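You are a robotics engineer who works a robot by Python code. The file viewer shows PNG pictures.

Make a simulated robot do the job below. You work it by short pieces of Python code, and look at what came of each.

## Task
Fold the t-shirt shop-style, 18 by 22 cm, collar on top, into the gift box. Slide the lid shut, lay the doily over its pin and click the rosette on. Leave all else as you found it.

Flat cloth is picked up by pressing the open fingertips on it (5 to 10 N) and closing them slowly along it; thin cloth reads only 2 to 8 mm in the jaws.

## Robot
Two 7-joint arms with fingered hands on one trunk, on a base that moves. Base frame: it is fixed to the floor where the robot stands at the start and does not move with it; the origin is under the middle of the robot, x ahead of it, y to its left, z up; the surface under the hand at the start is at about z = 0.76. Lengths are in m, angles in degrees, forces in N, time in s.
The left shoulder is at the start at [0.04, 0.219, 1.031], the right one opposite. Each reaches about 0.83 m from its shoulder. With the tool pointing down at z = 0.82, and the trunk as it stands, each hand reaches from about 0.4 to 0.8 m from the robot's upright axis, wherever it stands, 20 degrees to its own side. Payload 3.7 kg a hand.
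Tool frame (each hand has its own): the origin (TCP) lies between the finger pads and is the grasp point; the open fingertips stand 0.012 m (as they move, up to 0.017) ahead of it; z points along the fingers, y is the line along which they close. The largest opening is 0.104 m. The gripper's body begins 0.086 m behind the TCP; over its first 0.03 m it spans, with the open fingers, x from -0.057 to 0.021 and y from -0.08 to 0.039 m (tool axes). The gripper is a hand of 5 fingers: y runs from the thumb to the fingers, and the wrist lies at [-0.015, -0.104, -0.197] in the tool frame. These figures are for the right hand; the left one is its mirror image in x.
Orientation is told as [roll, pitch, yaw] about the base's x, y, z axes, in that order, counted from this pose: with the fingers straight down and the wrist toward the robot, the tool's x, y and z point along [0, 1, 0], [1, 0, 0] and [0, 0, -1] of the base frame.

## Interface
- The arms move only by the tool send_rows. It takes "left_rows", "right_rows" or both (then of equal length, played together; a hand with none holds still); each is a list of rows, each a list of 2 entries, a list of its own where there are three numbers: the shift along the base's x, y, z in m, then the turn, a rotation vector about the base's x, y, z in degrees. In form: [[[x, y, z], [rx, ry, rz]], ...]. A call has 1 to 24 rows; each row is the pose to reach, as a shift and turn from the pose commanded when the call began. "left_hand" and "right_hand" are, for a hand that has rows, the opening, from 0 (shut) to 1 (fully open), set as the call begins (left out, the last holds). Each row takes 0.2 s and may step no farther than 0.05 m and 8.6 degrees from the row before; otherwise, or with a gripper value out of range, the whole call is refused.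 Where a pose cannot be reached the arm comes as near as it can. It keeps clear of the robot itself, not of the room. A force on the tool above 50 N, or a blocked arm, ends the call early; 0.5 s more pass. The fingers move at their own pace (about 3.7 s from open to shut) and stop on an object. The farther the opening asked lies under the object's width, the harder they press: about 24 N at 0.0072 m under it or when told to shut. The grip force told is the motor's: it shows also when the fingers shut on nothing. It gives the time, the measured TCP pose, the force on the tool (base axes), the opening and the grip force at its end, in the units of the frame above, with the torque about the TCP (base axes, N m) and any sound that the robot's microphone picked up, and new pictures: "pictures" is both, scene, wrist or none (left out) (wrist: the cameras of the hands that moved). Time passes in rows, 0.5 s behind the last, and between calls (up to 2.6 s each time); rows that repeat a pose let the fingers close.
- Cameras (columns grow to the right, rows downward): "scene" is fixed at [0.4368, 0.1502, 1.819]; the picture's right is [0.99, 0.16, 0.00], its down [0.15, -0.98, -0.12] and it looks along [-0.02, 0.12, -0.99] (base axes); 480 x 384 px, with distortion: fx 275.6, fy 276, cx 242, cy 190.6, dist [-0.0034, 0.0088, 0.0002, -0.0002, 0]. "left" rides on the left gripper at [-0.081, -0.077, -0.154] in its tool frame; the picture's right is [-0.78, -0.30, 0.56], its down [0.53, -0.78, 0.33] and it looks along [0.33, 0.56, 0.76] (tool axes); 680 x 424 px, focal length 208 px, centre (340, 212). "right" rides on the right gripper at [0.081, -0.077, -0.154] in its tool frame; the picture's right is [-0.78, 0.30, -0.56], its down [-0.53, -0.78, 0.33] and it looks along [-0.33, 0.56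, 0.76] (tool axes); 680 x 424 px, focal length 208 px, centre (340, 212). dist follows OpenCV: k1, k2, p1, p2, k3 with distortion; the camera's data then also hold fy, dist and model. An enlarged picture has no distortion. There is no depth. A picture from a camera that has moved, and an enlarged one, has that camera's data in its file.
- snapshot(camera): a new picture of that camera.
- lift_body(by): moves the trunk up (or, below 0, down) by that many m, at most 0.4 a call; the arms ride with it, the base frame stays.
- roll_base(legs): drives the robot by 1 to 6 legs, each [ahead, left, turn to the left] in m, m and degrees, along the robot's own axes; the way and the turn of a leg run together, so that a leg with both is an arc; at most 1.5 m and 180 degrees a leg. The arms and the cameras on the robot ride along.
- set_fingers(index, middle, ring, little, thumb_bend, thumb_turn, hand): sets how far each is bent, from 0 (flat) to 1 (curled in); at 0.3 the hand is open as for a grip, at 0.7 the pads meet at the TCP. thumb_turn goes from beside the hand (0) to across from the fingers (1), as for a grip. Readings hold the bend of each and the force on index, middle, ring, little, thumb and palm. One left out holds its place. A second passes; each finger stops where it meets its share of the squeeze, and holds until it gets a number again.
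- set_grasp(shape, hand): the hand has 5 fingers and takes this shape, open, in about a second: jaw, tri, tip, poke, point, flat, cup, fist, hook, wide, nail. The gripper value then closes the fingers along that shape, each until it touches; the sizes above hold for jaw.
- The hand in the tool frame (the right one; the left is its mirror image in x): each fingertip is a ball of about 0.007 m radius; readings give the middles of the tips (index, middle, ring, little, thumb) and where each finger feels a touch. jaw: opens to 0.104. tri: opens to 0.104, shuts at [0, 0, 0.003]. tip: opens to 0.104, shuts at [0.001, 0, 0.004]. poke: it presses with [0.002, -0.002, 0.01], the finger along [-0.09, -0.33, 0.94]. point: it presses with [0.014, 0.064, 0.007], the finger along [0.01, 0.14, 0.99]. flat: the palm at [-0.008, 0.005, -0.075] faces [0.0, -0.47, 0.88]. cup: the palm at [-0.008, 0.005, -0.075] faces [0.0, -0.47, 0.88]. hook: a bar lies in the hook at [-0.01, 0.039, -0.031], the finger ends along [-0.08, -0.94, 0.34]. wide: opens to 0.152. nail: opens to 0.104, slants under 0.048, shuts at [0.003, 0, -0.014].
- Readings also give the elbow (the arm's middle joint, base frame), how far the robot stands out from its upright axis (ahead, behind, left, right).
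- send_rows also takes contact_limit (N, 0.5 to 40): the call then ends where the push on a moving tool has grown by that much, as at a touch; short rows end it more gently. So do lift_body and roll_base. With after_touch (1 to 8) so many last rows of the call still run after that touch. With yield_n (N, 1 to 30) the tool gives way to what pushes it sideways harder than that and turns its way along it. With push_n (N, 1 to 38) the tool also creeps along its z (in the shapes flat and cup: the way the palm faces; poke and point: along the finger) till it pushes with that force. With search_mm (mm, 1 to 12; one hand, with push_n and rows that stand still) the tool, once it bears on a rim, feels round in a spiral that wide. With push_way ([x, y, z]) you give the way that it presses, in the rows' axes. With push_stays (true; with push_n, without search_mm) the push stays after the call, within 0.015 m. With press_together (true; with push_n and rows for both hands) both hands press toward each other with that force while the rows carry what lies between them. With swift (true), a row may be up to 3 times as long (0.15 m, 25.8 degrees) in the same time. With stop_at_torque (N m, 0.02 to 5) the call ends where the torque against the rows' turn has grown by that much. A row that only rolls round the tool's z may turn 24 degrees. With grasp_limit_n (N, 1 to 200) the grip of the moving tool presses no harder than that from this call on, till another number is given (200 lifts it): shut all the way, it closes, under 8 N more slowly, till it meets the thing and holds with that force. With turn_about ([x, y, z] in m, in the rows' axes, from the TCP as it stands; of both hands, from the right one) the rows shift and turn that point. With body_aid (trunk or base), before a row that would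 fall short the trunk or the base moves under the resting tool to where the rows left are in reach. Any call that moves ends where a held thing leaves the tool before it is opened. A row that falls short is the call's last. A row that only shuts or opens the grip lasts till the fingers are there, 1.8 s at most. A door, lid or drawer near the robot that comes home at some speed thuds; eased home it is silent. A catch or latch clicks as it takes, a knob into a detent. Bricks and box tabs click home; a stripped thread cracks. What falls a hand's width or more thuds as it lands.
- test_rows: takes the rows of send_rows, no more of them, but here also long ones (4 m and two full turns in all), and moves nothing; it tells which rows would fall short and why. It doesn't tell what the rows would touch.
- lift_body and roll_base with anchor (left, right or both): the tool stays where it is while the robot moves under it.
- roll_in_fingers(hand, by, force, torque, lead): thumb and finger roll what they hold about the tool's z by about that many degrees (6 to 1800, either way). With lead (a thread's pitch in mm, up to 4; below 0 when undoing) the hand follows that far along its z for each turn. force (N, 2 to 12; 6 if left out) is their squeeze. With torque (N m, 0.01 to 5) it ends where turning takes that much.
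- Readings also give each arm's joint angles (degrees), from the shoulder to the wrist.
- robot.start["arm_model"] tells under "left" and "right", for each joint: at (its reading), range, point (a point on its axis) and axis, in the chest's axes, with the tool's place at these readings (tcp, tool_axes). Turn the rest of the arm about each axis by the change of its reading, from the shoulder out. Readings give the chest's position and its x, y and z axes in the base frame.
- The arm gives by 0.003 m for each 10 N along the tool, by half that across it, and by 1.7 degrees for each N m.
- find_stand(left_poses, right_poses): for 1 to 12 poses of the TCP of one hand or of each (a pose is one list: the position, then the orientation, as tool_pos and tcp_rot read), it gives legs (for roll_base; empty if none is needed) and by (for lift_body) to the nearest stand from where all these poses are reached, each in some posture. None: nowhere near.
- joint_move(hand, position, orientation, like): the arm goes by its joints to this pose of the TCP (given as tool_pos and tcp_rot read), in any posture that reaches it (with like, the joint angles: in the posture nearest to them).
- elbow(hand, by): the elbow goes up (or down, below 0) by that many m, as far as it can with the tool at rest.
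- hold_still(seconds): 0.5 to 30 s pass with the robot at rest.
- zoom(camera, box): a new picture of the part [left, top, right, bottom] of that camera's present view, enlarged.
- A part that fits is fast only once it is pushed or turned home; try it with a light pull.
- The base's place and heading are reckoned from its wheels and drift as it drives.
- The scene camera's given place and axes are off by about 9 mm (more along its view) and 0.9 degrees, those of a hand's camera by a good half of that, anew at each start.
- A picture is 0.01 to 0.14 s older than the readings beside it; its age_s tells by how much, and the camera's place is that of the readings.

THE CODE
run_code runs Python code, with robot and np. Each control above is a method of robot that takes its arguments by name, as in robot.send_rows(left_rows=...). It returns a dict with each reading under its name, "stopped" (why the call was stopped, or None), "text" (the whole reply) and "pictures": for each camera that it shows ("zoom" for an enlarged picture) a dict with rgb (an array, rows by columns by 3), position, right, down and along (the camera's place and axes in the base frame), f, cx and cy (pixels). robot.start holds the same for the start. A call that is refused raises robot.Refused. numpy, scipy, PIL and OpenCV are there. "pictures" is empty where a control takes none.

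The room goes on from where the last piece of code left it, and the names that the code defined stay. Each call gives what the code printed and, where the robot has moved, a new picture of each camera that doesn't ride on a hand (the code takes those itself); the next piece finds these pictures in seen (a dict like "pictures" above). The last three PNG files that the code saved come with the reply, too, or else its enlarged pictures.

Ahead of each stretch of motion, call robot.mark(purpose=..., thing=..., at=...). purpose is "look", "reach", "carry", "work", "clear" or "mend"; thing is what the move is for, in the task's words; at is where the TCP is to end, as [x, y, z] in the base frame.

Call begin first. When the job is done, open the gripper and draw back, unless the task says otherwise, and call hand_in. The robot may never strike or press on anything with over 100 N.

Request:
begin()

```text
The code runs in /workdir/runs/start0.
clock: 0.0
left_tool_pos: [0.3107, 0.4654, 0.985]
left_tcp_rot: [-0.3, -0.2, 0.3]
left_contact_force: [0.0, 0.0, 0.0]
left_moment: [0.0, 0.0, 0.0]
left_width: 0.1037
left_gripper_force: 0.1
left_shape: jaw
left_bend: [0.3, 0.3, 0.3, 0.3, 0.3, 0.97]
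left_finger forces: [0.1, 0.0, 0.0, 0.0, 0.0, 0.1]
left_fingertips: [[-0.0069, 0.0585, 0.0029], [0.0103, 0.0588, 0.0043], [0.0273, 0.06, -0.0009], [0.0426, 0.0561, -0.0184], [0.0001, -0.0591, 0.002]]
left_joint angles: [-38.7, 74.5, 83.3, 119.5, 90.1, -97.8, 14.5]
left_elbow: [0.001, 0.53, 0.9779]
right_tool_pos: [0.4914, 0.0167, 0.9592]
right_tcp_rot: [-0.1, 0.1, -0.4]
right_contact_force: [0.0, 0.0, 0.0]
right_moment: [0.0, 0.0, 0.0]
right_width: 0.1037
right_gripper_force: 0.1
right_shape: jaw
right_bend: [0.3, 0.3, 0.3, 0.3, 0.3, 0.97]
right_finger forces: [0.0, 0.0, 0.0, 0.0, 0.0, 0.1]
right_fingertips: [[0.0054, 0.0574, 0.0034], [-0.0106, 0.0585, 0.0046], [-0.0287, 0.0585, -0.0001], [-0.0436, 0.0568, -0.0192], [0.0002, -0.0591, 0.0021]]
right_joint angles: [100.3, 15.0, -78.5, 98.4, -115.0, 97.5, -100.5]
right_elbow: [0.346, -0.282, 1.0909]
trunk travel left (down, up): [-0.268, 0.203]
robot x, y, heading: [0.003, 0.0005, 0.0]
stands out: [0.57, 0.41, 0.59, 0.34]
chest position: [0.0006, 0.002, 1.0305]
chest axes: [[1.0, 0.0, -0.0006], [0.0, 1.0, -0.0021], [0.0006, 0.0021, 1.0]]
at 0 s; pictures: scene
```

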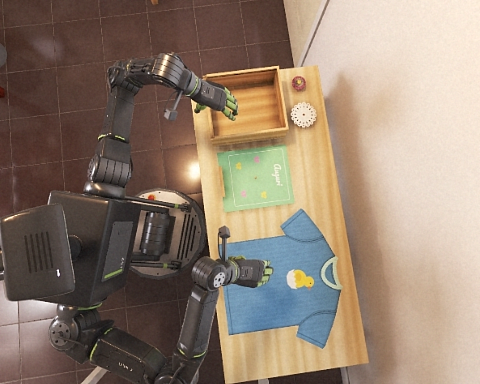

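```python
import pprint
from PIL import Image
print(robot.start.keys())
for k,v in robot.start.items():
    if k not in ('pictures',): print(k, v)
p=robot.start['pictures']['scene']
print({k:v for k,v in p.items() if k!='rgb'})
z1=robot.zoom(camera='scene', box=[190,50,330,162])
z2=robot.zoom(camera='scene', box=[190,125,330,237])
z3=robot.zoom(camera='scene', box=[180,200,370,360])
for i,z in enumerate([z1,z2,z3]):
    q=z['pictures']['zoom']; print(q['rgb'].shape,{k:v for k,v in q.items() if k!='rgb'})
```

```text
dict_keys(['stopped', 'text', 'clock', 'left_tool_pos', 'left_tcp_rot', 'left_contact_force', 'left_moment', 'left_width', 'left_gripper_force', 'left_shape', 'left_bend', 'left_finger forces', 'left_fingertips', 'left_joint angles', 'left_elbow', 'right_tool_pos', 'right_tcp_rot', 'right_contact_force', 'right_moment', 'right_width', 'right_gripper_force', 'right_shape', 'right_bend', 'right_finger forces', 'right_fingertips', 'right_joint angles', 'right_elbow', 'trunk travel left (down, up)', 'robot x, y, heading', 'stands out', 'chest position', 'chest axes', 'pictures', 'arm_model'])
stopped None
text clock: 0.0
left_tool_pos: [0.3107, 0.4654, 0.985]
left_tcp_rot: [-0.3, -0.2, 0.3]
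left_contact_force: [0.0, 0.0, 0.0]
left_moment: [0.0, 0.0, 0.0]
left_width: 0.1037
left_gripper_force: 0.1
left_shape: jaw
left_bend: [0.3, 0.3, 0.3, 0.3, 0.3, 0.97]
left_finger forces: [0.1, 0.0, 0.0, 0.0, 0.0, 0.1]
left_fingertips: [[-0.0069, 0.0585, 0.0029], [0.0103, 0.0588, 0.0043], [0.0273, 0.06, -0.0009], [0.0426, 0.0561, -0.0184], [0.0001, -0.0591, 0.002]]
left_joint angles: [-38.7, 74.5, 83.3, 119.5, 90.1, -97.8, 14.5]
left_elbow: [0.001, 0.53, 0.9779]
right_tool_pos: [0.4914, 0.0167, 0.9592]
right_tcp_rot: [-0.1, 0.1, -0.4]
right_contact_force: [0.0, 0.0, 0.0]
right_moment: [0.0, 0.0, 0.0]
right_width: 0.1037
right_gripper_force: 0.1
right_shape: jaw
right_bend: [0.3, 0.3, 0.3, 0.3, 0.3, 0.97]
right_finger forces: [0.0, 0.0, 0.0, 0.0, 0.0, 0.1]
right_fingertips: [[0.0054, 0.0574, 0.0034], [-0.0106, 0.0585, 0.0046], [-0.0287, 0.0585, -0.0001], [-0.0436, 0.0568, -0.0192], [0.0002, -0.0591, 0.0021]]
right_joint angles: [100.3, 15.0, -78.5, 98.4, -115.0, 97.5, -100.5]
right_elbow: [0.346, -0.282, 1.0909]
trunk travel left (down, up): [-0.268, 0.203]
robot x, y, heading: [0.003, 0.0005, 0.0]
stands out: [0.57, 0.41, 0.59, 0.34]
chest position: [0.0006, 0.002, 1.0305]
chest axes: [[1.0, 0.0, -0.0006], [0.0, 1.0, -0.0021], [0.0006, 0.0021, 1.0]]
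clock 0.0
left_tool_pos [0.3107, 0.4654, 0.985]
left_tcp_rot [-0.3, -0.2, 0.3]
left_contact_force [0.0, 0.0, 0.0]
left_moment [0.0, 0.0, 0.0]
left_width 0.1037
left_gripper_force 0.1
left_shape jaw
left_bend [0.3, 0.3, 0.3, 0.3, 0.3, 0.97]
left_finger forces [0.1, 0.0, 0.0, 0.0, 0.0, 0.1]
left_fingertips [[-0.0069, 0.0585, 0.0029], [0.0103, 0.0588, 0.0043], [0.0273, 0.06, -0.0009], [0.0426, 0.0561, -0.0184], [0.0001, -0.0591, 0.002]]
left_joint angles [-38.7, 74.5, 83.3, 119.5, 90.1, -97.8, 14.5]
left_elbow [0.001, 0.53, 0.9779]
right_tool_pos [0.4914, 0.0167, 0.9592]
right_tcp_rot [-0.1, 0.1, -0.4]
right_contact_force [0.0, 0.0, 0.0]
right_moment [0.0, 0.0, 0.0]
right_width 0.1037
right_gripper_force 0.1
right_shape jaw
right_bend [0.3, 0.3, 0.3, 0.3, 0.3, 0.97]
right_finger forces [0.0, 0.0, 0.0, 0.0, 0.0, 0.1]
right_fingertips [[0.0054, 0.0574, 0.0034], [-0.0106, 0.0585, 0.0046], [-0.0287, 0.0585, -0.0001], [-0.0436, 0.0568, -0.0192], [0.0002, -0.0591, 0.0021]]
right_joint angles [100.3, 15.0, -78.5, 98.4, -115.0, 97.5, -100.5]
right_elbow [0.346, -0.282, 1.0909]
trunk travel left (down, up) [-0.268, 0.203]
robot x, y, heading [0.003, 0.0005, 0.0]
stands out [0.57, 0.41, 0.59, 0.34]
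chest position [0.0006, 0.002, 1.0305]
chest axes [[1.0, 0.0, -0.0006], [0.0, 1.0, -0.0021], [0.0006, 0.0021, 1.0]]
arm_model {'left': {'at': [-38.65, 74.5, 83.26, 119.45, 90.08, -97.81, 14.53], 'range': [[-66.0, 170.0], [-23.0, 147.0], [-147.0, 147.0], [2.0, 144.0], [-164.0, 164.0], [-115.0, 115.0], [-172.0, 172.0]], 'point': [[0.0394, 0.1485, 0.0009], [0.0394, 0.217, 0.0011], [0.0235, 0.3087, -0.0186], [0.0003, 0.5281, -0.051], [0.068, 0.5246, 0.0166], [0.2038, 0.476, 0.1539], [0.2371, 0.4761, 0.1101]], 'axis': [[0.0, -1.0, -0.0021], [0.7813, 0.0013, -0.6241], [0.1668, -0.9641, 0.2068], [0.7054, -0.0299, -0.7082], [-0.6819, 0.2442, -0.6895], [-0.1945, -0.9692, -0.1509], [-0.6059, -0.0023, 0.7955]], 'slides': [False, False, False, False, False, False, False], 'tcp': [0.3093, 0.4613, -0.0428], 'tool_axes': [[-0.0053, 1.0, -0.0012], [1.0, 0.0053, 0.0052], [0.0052, -0.0012, -1.0]]}, 'right': {'at': [100.28, 15.02, -78.5, 98.42, -115.02, 97.5, -100.49], 'range': [[-66.0, 170.0], [-23.0, 147.0], [-147.0, 147.0], [2.0, 144.0], [-164.0, 164.0], [-115.0, 115.0], [-172.0, 172.0]], 'point': [[0.0394, -0.1528, 0.0003], [0.0394, -0.2213, 0.0002], [0.1298, -0.246, 0.0166], [0.3451, -0.2847, 0.0597], [0.3713, -0.1958, 0.0841], [0.3858, -0.002, 0.127], [0.4188, -0.0021, 0.0831]], 'axis': [[0.0, -1.0, -0.0021], [0.1791, 0.002, -0.9838], [0.9502, -0.2596, 0.1725], [-0.2264, -0.1946, 0.9544], [0.0727, 0.9737, 0.2158], [-0.7844, 0.1894, -0.5906], [0.6012, -0.0019, -0.7991]], 'slides': [False, False, False, False, False, False, False], 'tcp': [0.4902, 0.0129, -0.0703], 'tool_axes': [[0.0071, 1.0, 0.003], [1.0, -0.0071, -0.0007], [-0.0007, 0.003, -1.0]]}}
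{'position': array([0.4368, 0.1502, 1.819 ]), 'right': array([0.9878, 0.1555, 0.    ]), 'down': array([ 0.1544, -0.9811, -0.1164]), 'along': array([-0.0181,  0.115 , -0.9932]), 'f': 275.6, 'cx': 242.0, 'cy': 190.6, 'fy': 276.0, 'dist': array([-0.0034,  0.0088,  0.0002, -0.0002,  0.    ]), 'model': 'radial', 'age_s': 0.135}
(384, 480, 3) {'position': array([0.4368, 0.1502, 1.819 ]), 'right': array([0.9878, 0.1555, 0.    ]), 'down': array([ 0.1544, -0.9811, -0.1164]), 'along': array([-0.0181,  0.115 , -0.9932]), 'f': 944.6, 'cx': 178.2, 'cy': 481.5, 'age_s': 0.135}
(384, 480, 3) {'position': array([0.4368, 0.1502, 1.819 ]), 'right': array([0.9878, 0.1555, 0.    ]), 'down': array([ 0.1544, -0.9811, -0.1164]), 'along': array([-0.0181,  0.115 , -0.9932]), 'f': 944.6, 'cx': 178.2, 'cy': 224.8, 'age_s': 0.135}
(384, 480, 3) {'position': array([0.4368, 0.1502, 1.819 ]), 'right': array([0.9878, 0.1555, 0.    ]), 'down': array([ 0.1544, -0.9811, -0.1164]), 'along': array([-0.0181,  0.115 , -0.9932]), 'f': 662.6, 'cx': 160.5, 'cy': -22.7, 'age_s': 0.135}
at 0 s; pictures: 002_zoom.png, 003_zoom.png, 004_zoom.png
```

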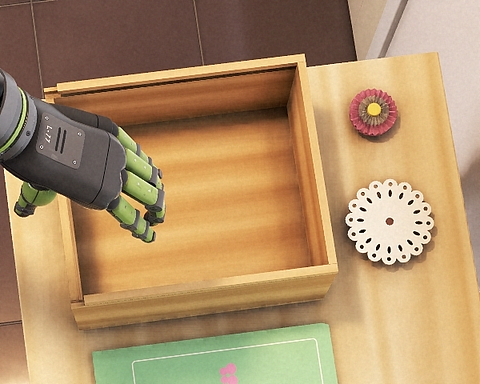

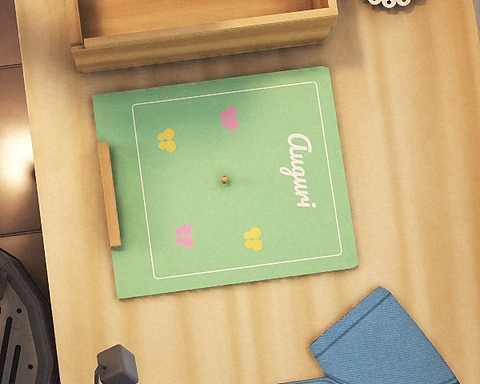

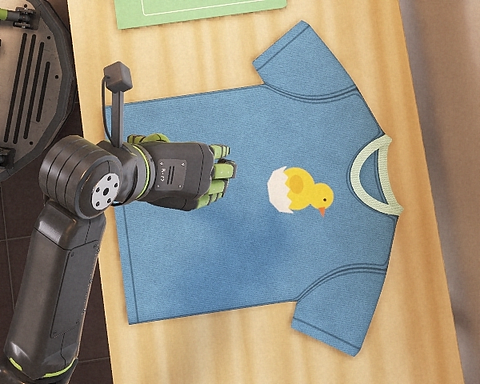

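```python
import cv2
def save(pic,name,scale=1):
    im=Image.fromarray(pic['rgb'])
    if scale!=1: im=im.resize((int(im.width*scale),int(im.height*scale)),Image.LANCZOS)
    im.save(name)
def snap(cam):
    return robot.snapshot(camera=cam)['pictures'][cam]
def zoom(cam,box):
    return robot.zoom(camera=cam,box=box)['pictures']['zoom']
def ray(pic,u,v):
    f=pic['f']; fy=pic.get('fy',f)
    x=(u-pic['cx'])/f; y=(v-pic['cy'])/fy
    if pic.get('dist') is not None:
        K=np.array([[f,0,pic['cx']],[0,fy,pic['cy']],[0,0,1.]])
        x,y=cv2.undistortPoints(np.array([[[u,v]]],float),K,np.array(pic['dist'],float))[0,0]
    d=np.array(pic['along'])+x*np.array(pic['right'])+y*np.array(pic['down'])
    return np.array(pic['position'],float),d/np.linalg.norm(d)
def onz(pic,u,v,z):
    o,d=ray(pic,u,v); return o+d*(z-o[2])/d[2]
def proj(pic,P):
    d=np.array(P,float)-pic['position']
    x=d@pic['right'];y=d@pic['down'];z=d@pic['along']
    return np.array([pic['cx']+pic['f']*x/z, pic['cy']+pic.get('fy',pic['f'])*y/z])
def tri(obs):
    A=np.zeros((3,3));b=np.zeros(3)
    for pic,u,v in obs:
        o,d=ray(pic,u,v); M=np.eye(3)-np.outer(d,d); A+=M;b+=M@o
    P=np.linalg.solve(A,b)
    return P,[np.round(proj(pic,P)-[u,v],1) for pic,u,v in obs]
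np.set_printoptions(precision=4,suppress=True,linewidth=160)
L0=snap('left');R0=snap('right');S0=snap('scene')
for q in (L0,R0): print({k:v for k,v in q.items() if k!='rgb'})
save(L0,'L0.png',2);save(R0,'R0.png',2);save(S0,'S0.png',3)
```

```text
{'position': array([0.2329, 0.3851, 1.1393]), 'right': array([-0.2901, -0.7808, -0.5533]), 'down': array([-0.7791,  0.5285, -0.3373]), 'along': array([ 0.5557,  0.3333, -0.7617]), 'f': 208.1, 'cx': 340.0, 'cy': 212.0, 'age_s': 0.121}
{'position': array([0.4158, 0.0995, 1.1133]), 'right': array([ 0.2926, -0.7774,  0.5568]), 'down': array([-0.7816, -0.5299, -0.329 ]), 'along': array([ 0.5508, -0.339 , -0.7627]), 'f': 208.1, 'cx': 340.0, 'cy': 212.0, 'age_s': 0.127}
at 0 s; pictures: L0.png, R0.png, S0.png
```

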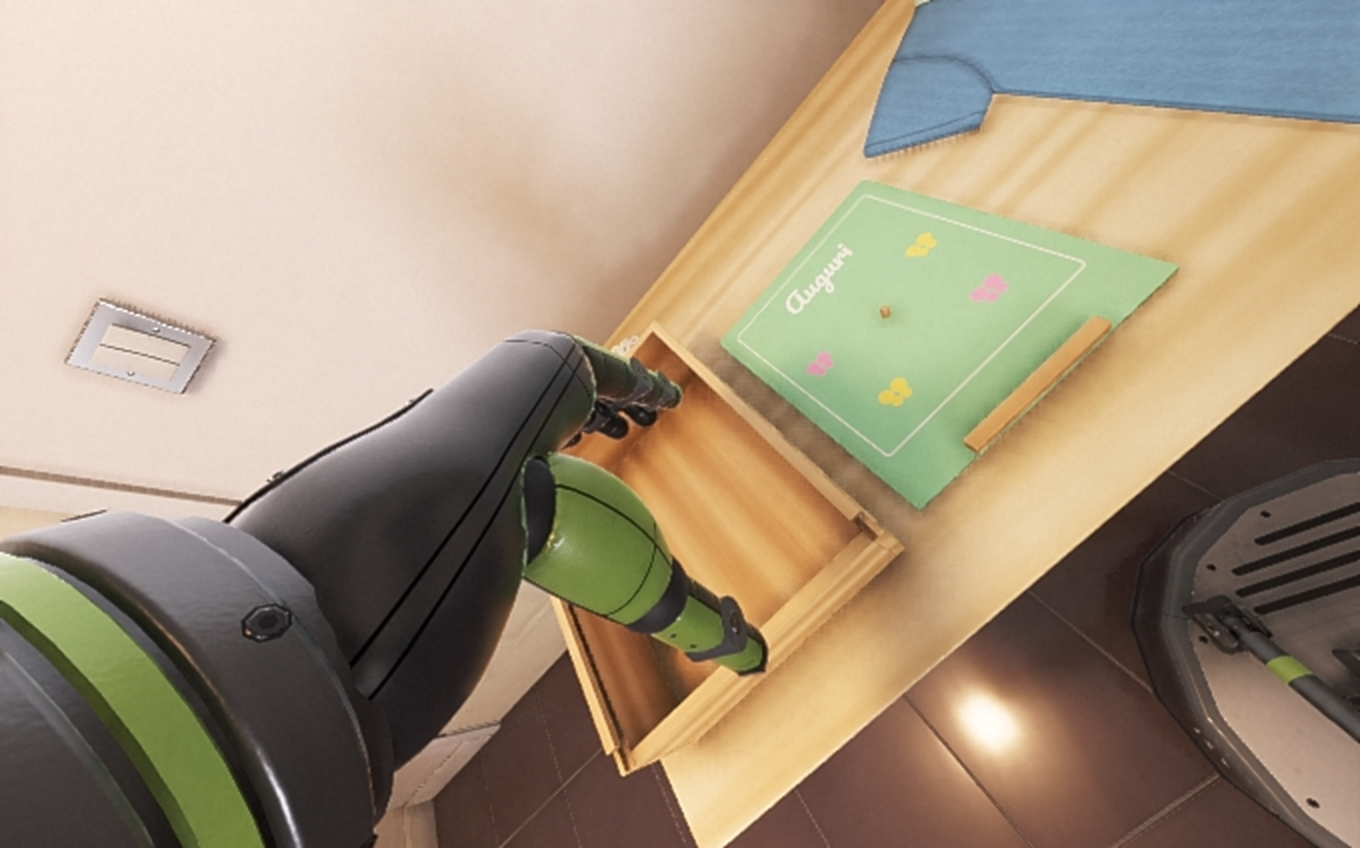

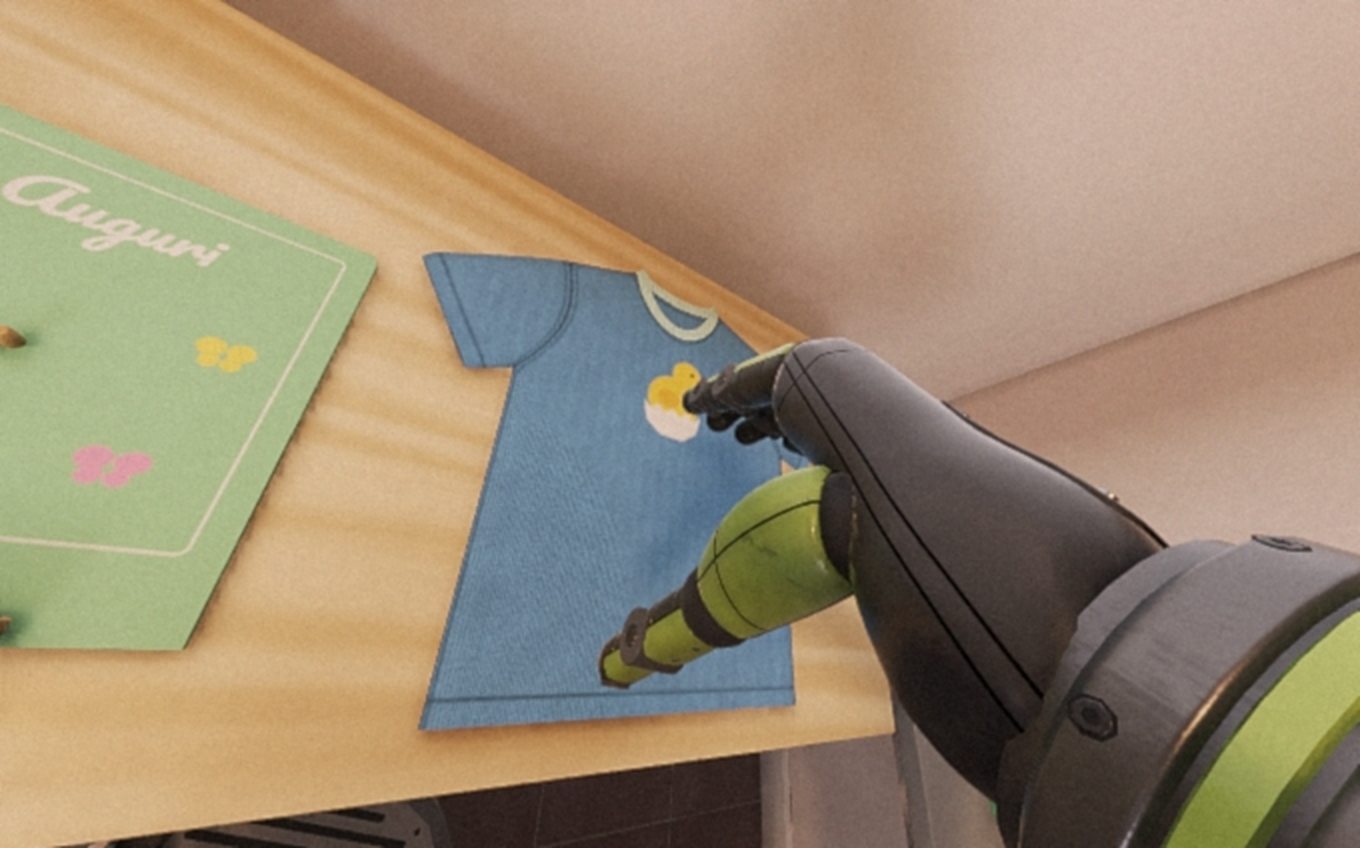

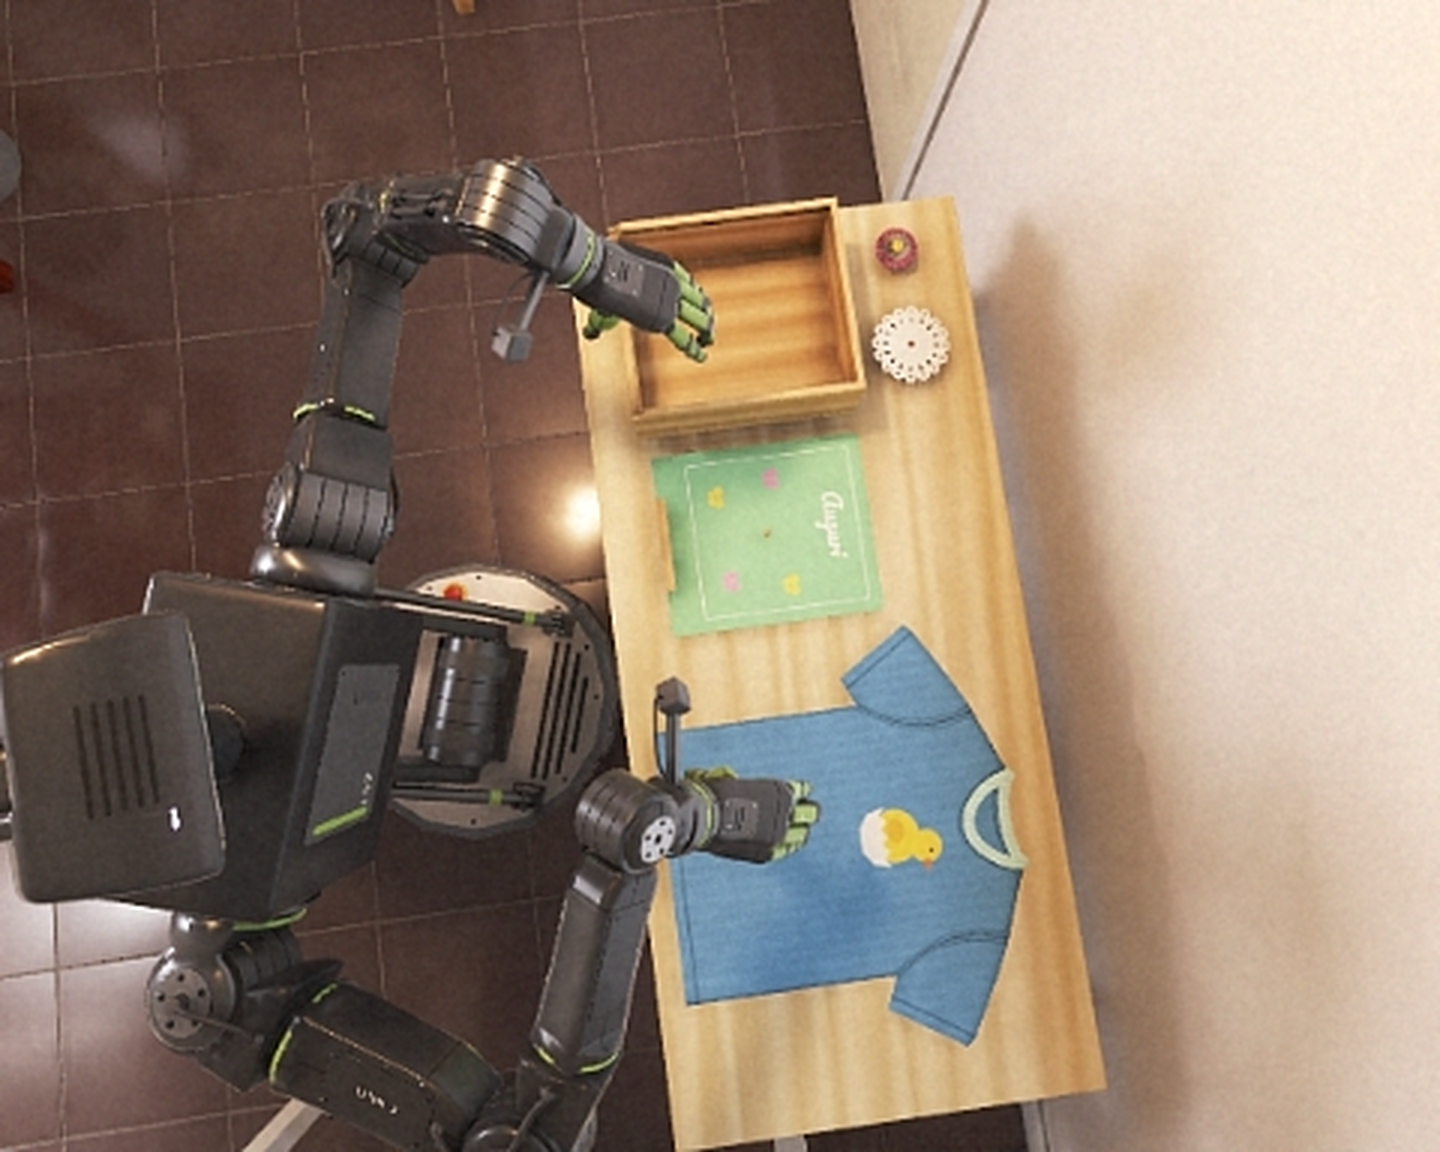

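```python
ZA=zoom('left',[380,340,480,440-16]) if False else None
za=zoom('left',[400,225,480,305]); save(za,'za.png',2)
zb=zoom('left',[270,325,350,405]); save(zb,'zb.png',2)
zc=zoom('left',[465,120,605,250]); save(zc,'zc.png',2)
print(za['rgb'].shape)
```

```text
(424, 680, 3)
at 0 s; pictures: za.png, zb.png, zc.png
```

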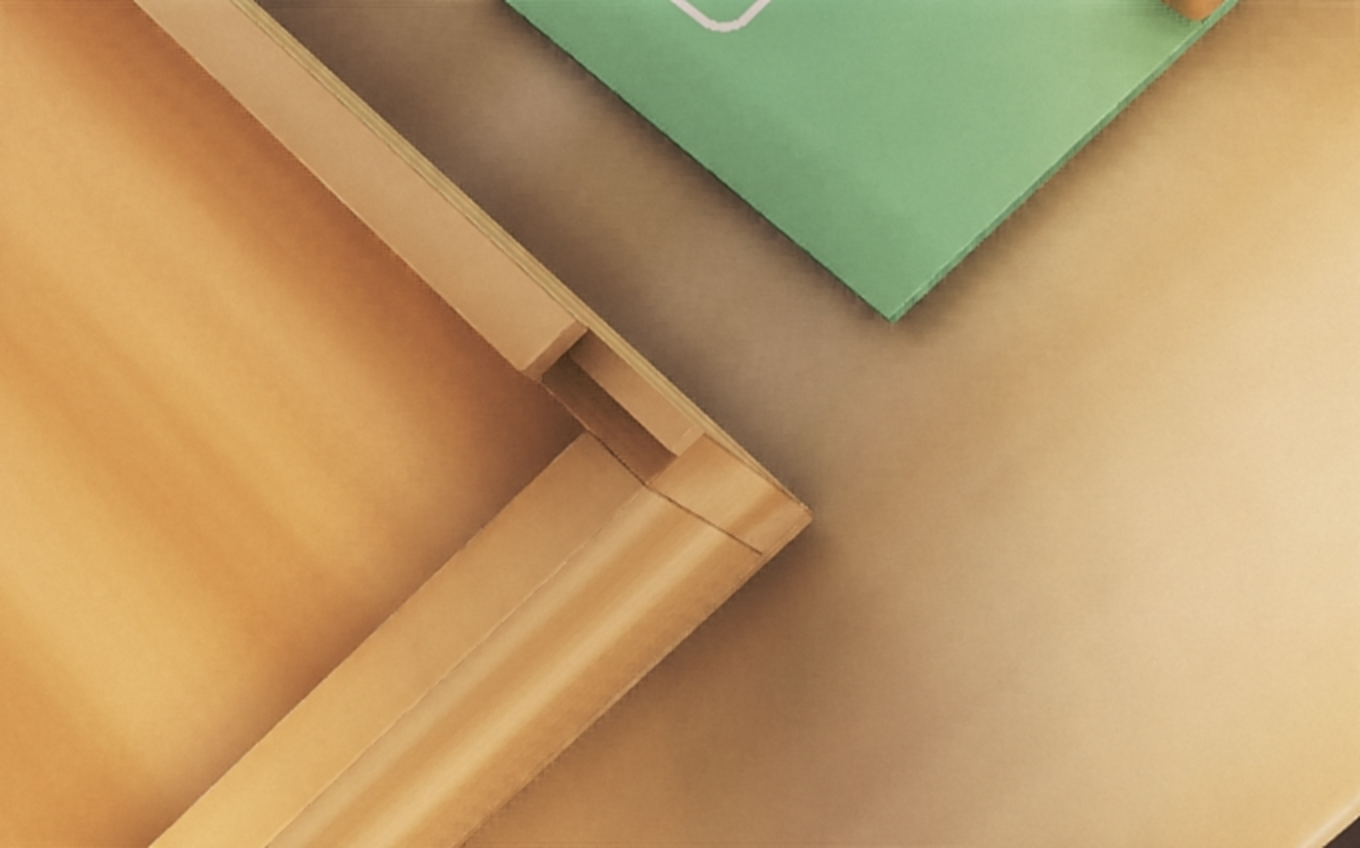

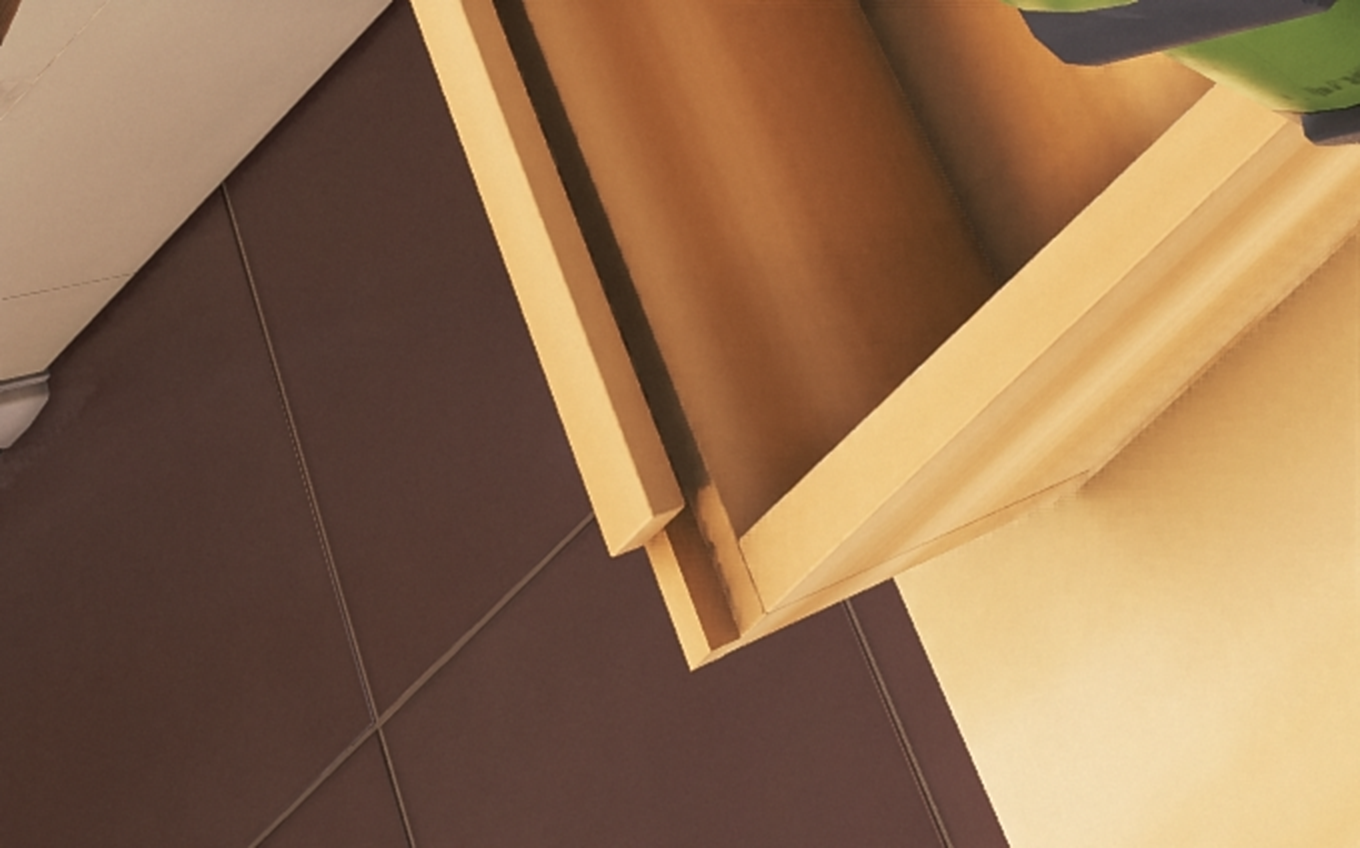

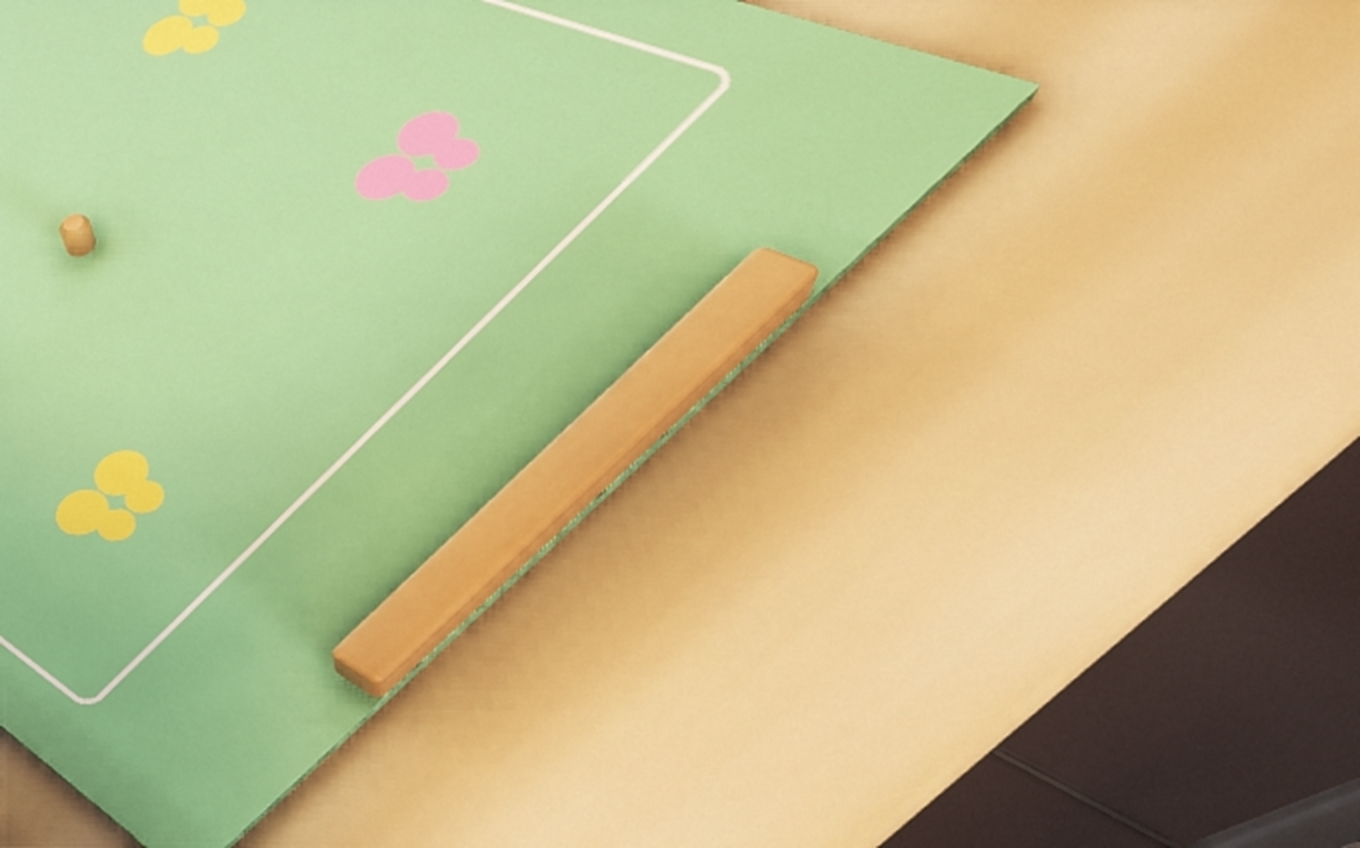

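```python
zd=zoom('scene',[265,68,345,132]); save(zd,'zd.png',2.5)
ze=zoom('left',[395,110,508,180]); save(ze,'ze.png',2)
zf=zoom('right',[0,130,113,200]); save(zf,'zf.png',2)
```

```text
at 0 s; pictures: zd.png, ze.png, zf.png
```

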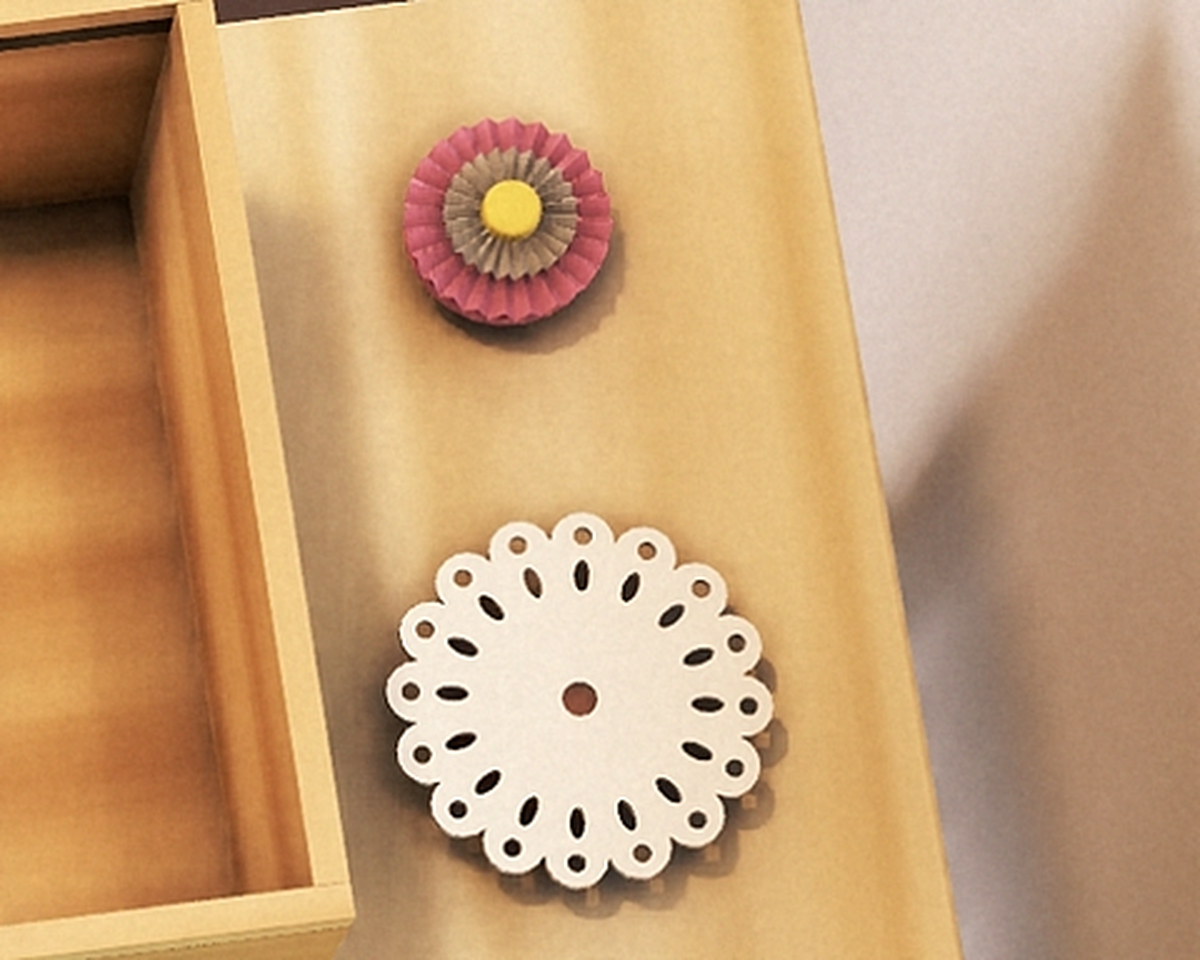

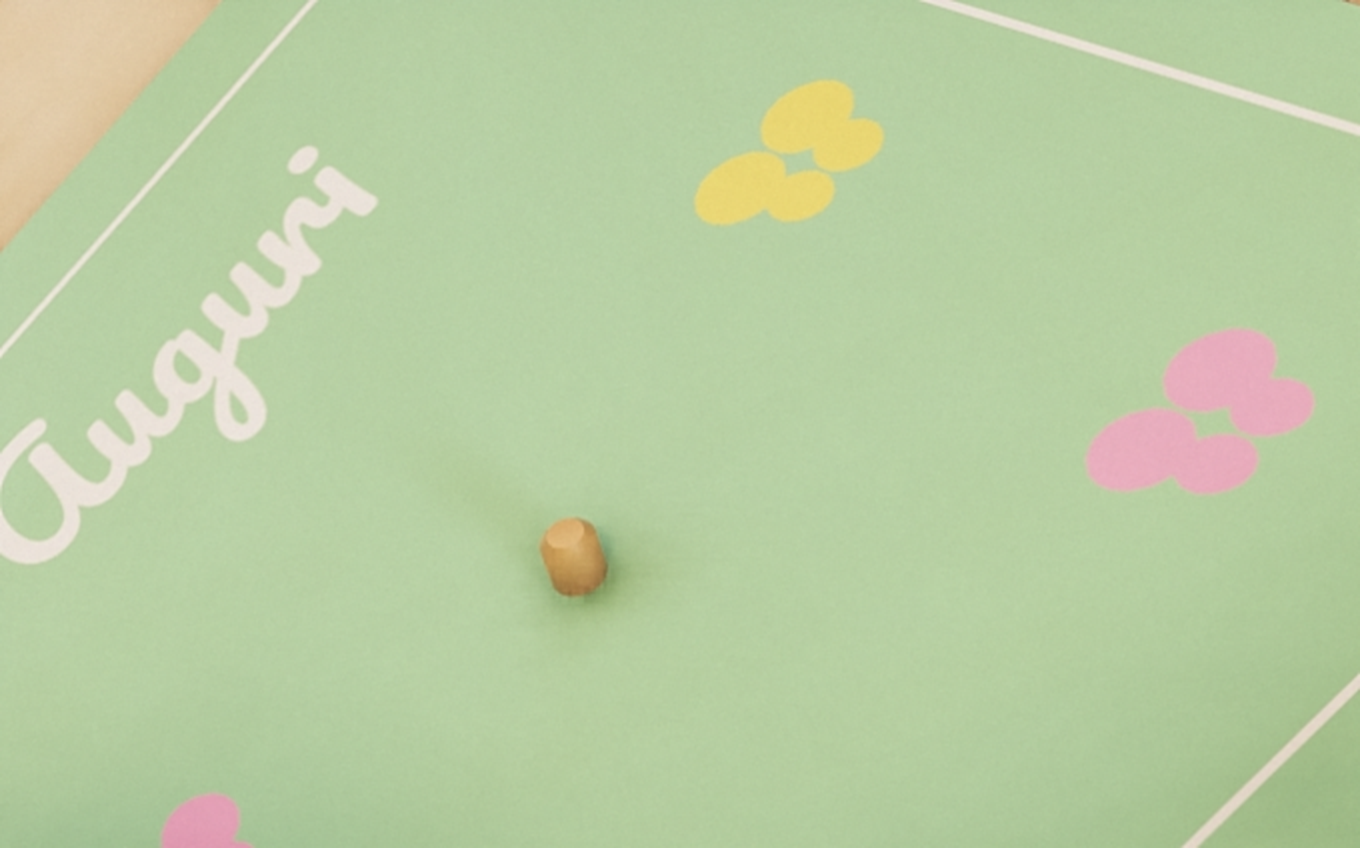

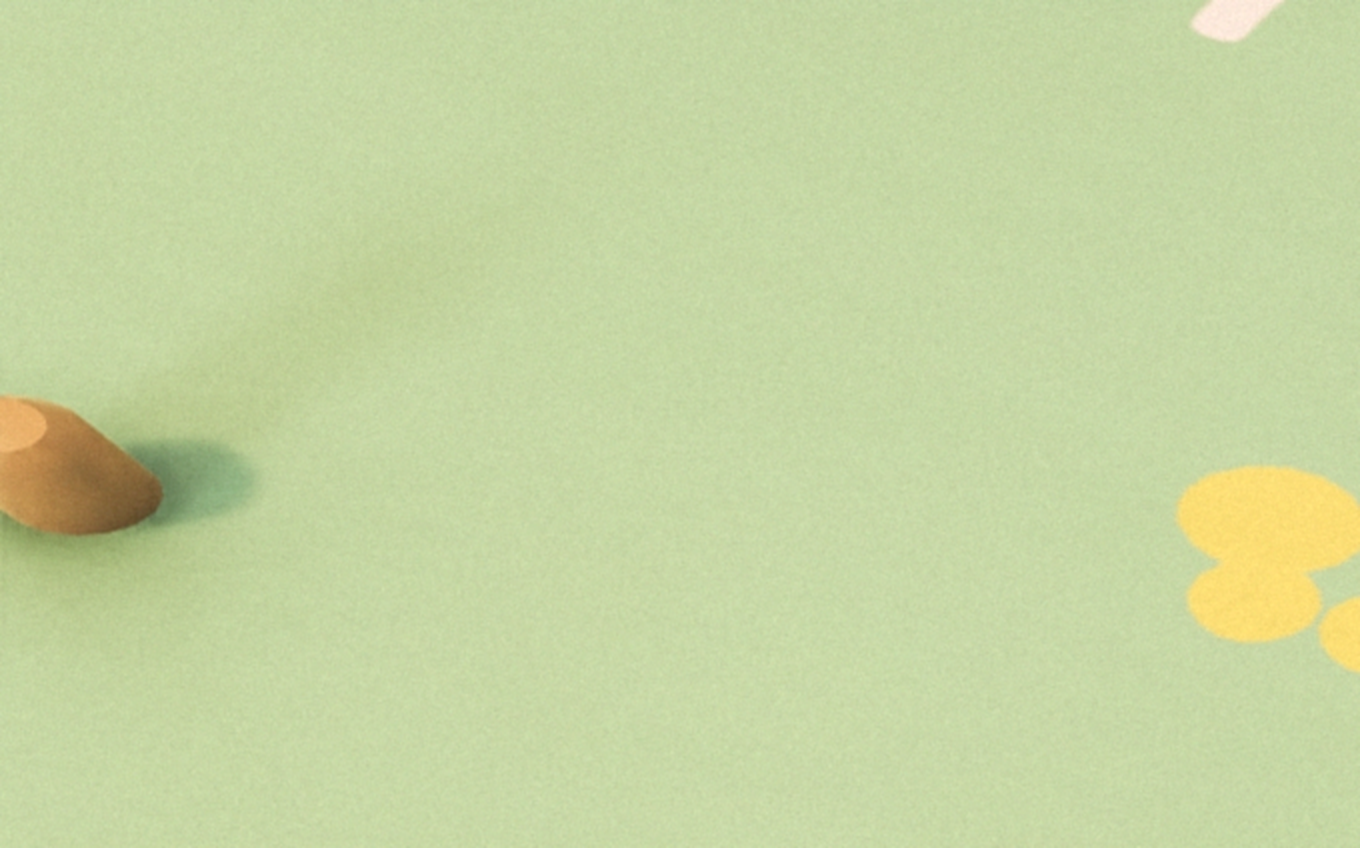

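```python
import time
def mosaic(cam,box,S=4):
    W,H=(480,384) if cam=='scene' else (680,424)
    tw,th=W/S,H/S
    l,t,r,b=box
    nx=int(np.ceil((r-l)/tw)); ny=int(np.ceil((b-t)/th))
    tiles=[]
    for j in range(ny):
        for i in range(nx):
            x0=min(l+i*tw,W-tw); y0=min(t+j*th,H-th)
            tiles.append(zoom(cam,[x0,y0,x0+tw,y0+th]))
    f=tiles[0]['f']
    cx=max(q['cx'] for q in tiles); cy=max(q['cy'] for q in tiles)
    WW=int(np.ceil(cx-min(q['cx'] for q in tiles)))+W; HH=int(np.ceil(cy-min(q['cy'] for q in tiles)))+H
    out=np.zeros((HH,WW,3),np.uint8)
    for q in tiles:
        s=f/q['f']
        M=np.array([[s,0,cx-s*q['cx']],[0,s,cy-s*q['cy']]])
        w=cv2.warpAffine(q['rgb'],M,(WW,HH),flags=cv2.INTER_LINEAR,borderMode=cv2.BORDER_REPLICATE)
        m=cv2.warpAffine(np.ones((H,W),np.uint8),M,(WW,HH),flags=cv2.INTER_NEAREST)
        out[m>0]=w[m>0]
    d={k:tiles[0][k] for k in ('position','right','down','along')}
    d.update(rgb=out,f=f,cx=cx,cy=cy)
    return d
def ortho(pic,z,xr,yr,res=0.0005,grid=0.05):
    # picture up = +x, right = -y
    xs=np.arange(xr[1],xr[0],-res); ys=np.arange(yr[1],yr[0],-res)
    X,Y=np.meshgrid(xs,ys,indexing='ij')
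    P=np.stack([X,Y,np.full_like(X,z)],-1)-pic['position']
    a=P@pic['along']; a=np.where(a<1e-3,1e-3,a)
    u=pic['cx']+pic['f']*(P@pic['right'])/a; v=pic['cy']+pic.get('fy',pic['f'])*(P@pic['down'])/a
    im=cv2.remap(pic['rgb'],u.astype(np.float32),v.astype(np.float32),cv2.INTER_LINEAR)
    if grid:
        ov=im.copy()
        for x in np.arange(np.ceil(xr[0]/grid)*grid,xr[1],grid):
            r=int(round((xr[1]-x)/res)); cv2.line(ov,(0,r),(im.shape[1],r),(255,0,0),1); cv2.putText(im,'%.2f'%x,(2,r-2),0,0.45,(0,0,0),1);cv2.putText(ov,'%.2f'%x,(2,r-2),0,0.45,(0,0,0),1)
        for y in np.arange(np.ceil(yr[0]/grid)*grid,yr[1],grid):
            c=int(round((yr[1]-y)/res)); cv2.line(ov,(c,0),(c,im.shape[0]),(255,0,0),1); cv2.putText(im,'%.2f'%y,(c+2,12),0,0.45,(0,0,0),1);cv2.putText(ov,'%.2f'%y,(c+2,12),0,0.45,(0,0,0),1)
        im=cv2.addWeighted(im,0.65,ov,0.35,0)
    return im
def sv(im,name): Image.fromarray(im).save(name)
t=time.time()
SM=mosaic('scene',[180,50,380,384],4)
print(time.time()-t,SM['rgb'].shape,SM['f'])
sv(ortho(SM,0.76,(0.2,0.85),(-0.45,0.8),0.0008),'o1.png')
```

```text
3.632272720336914 (1335, 961, 3) 1102.6
at 0 s; pictures: o1.png
```

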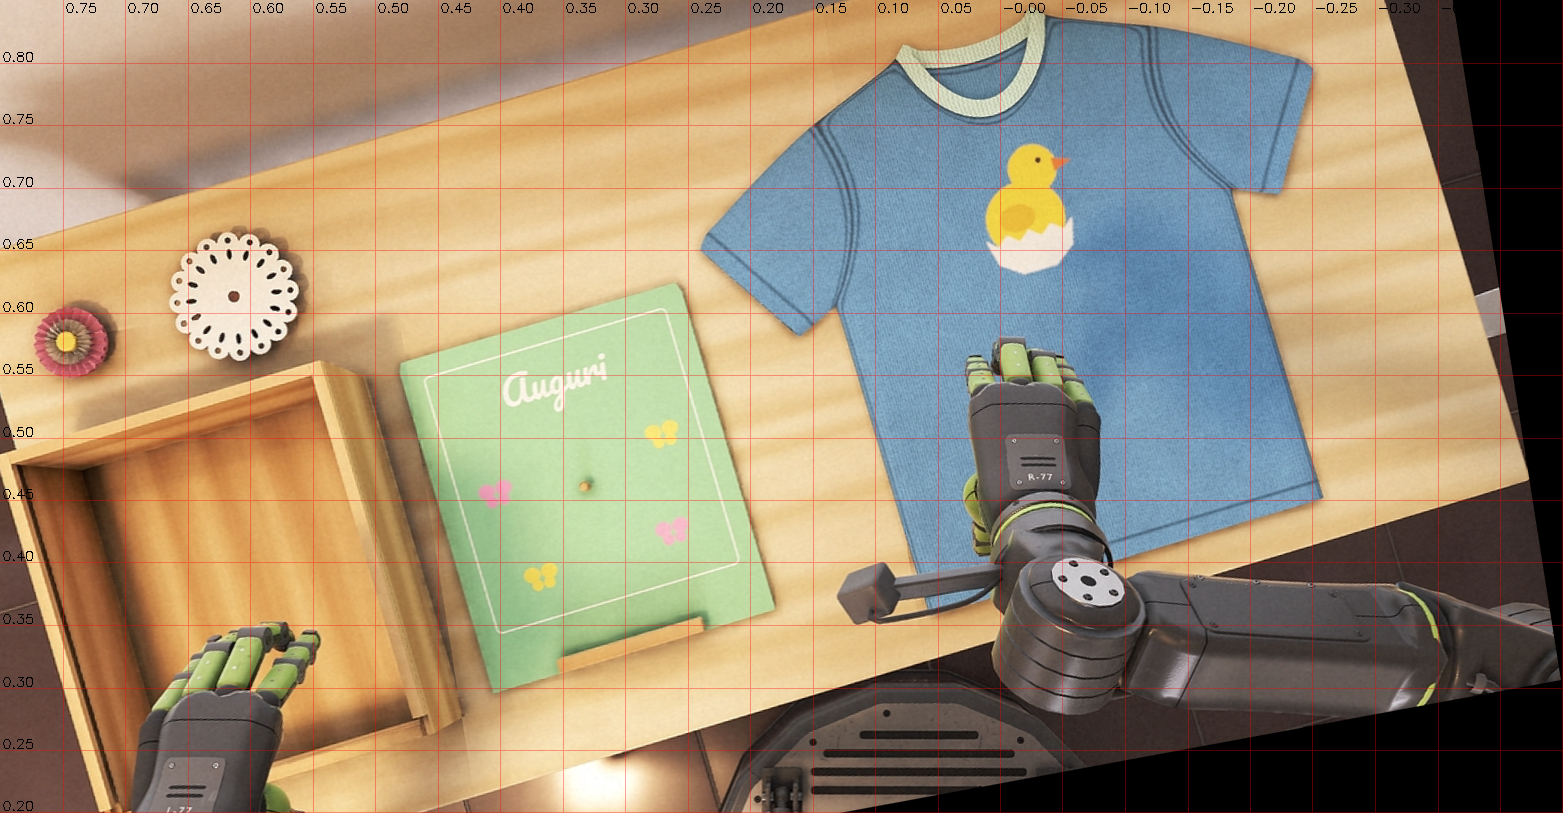

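```python
LM=mosaic('left',[255,0,680,424],4)
RM=mosaic('right',[0,0,510,424],4)
sv(ortho(LM,0.76,(0.15,0.85),(-0.45,0.8),0.0008),'o2.png')
sv(ortho(RM,0.76,(0.2,0.9),(-0.45,0.8),0.0008),'o3.png')
```

```text
at 0 s; pictures: o2.png, o3.png
```

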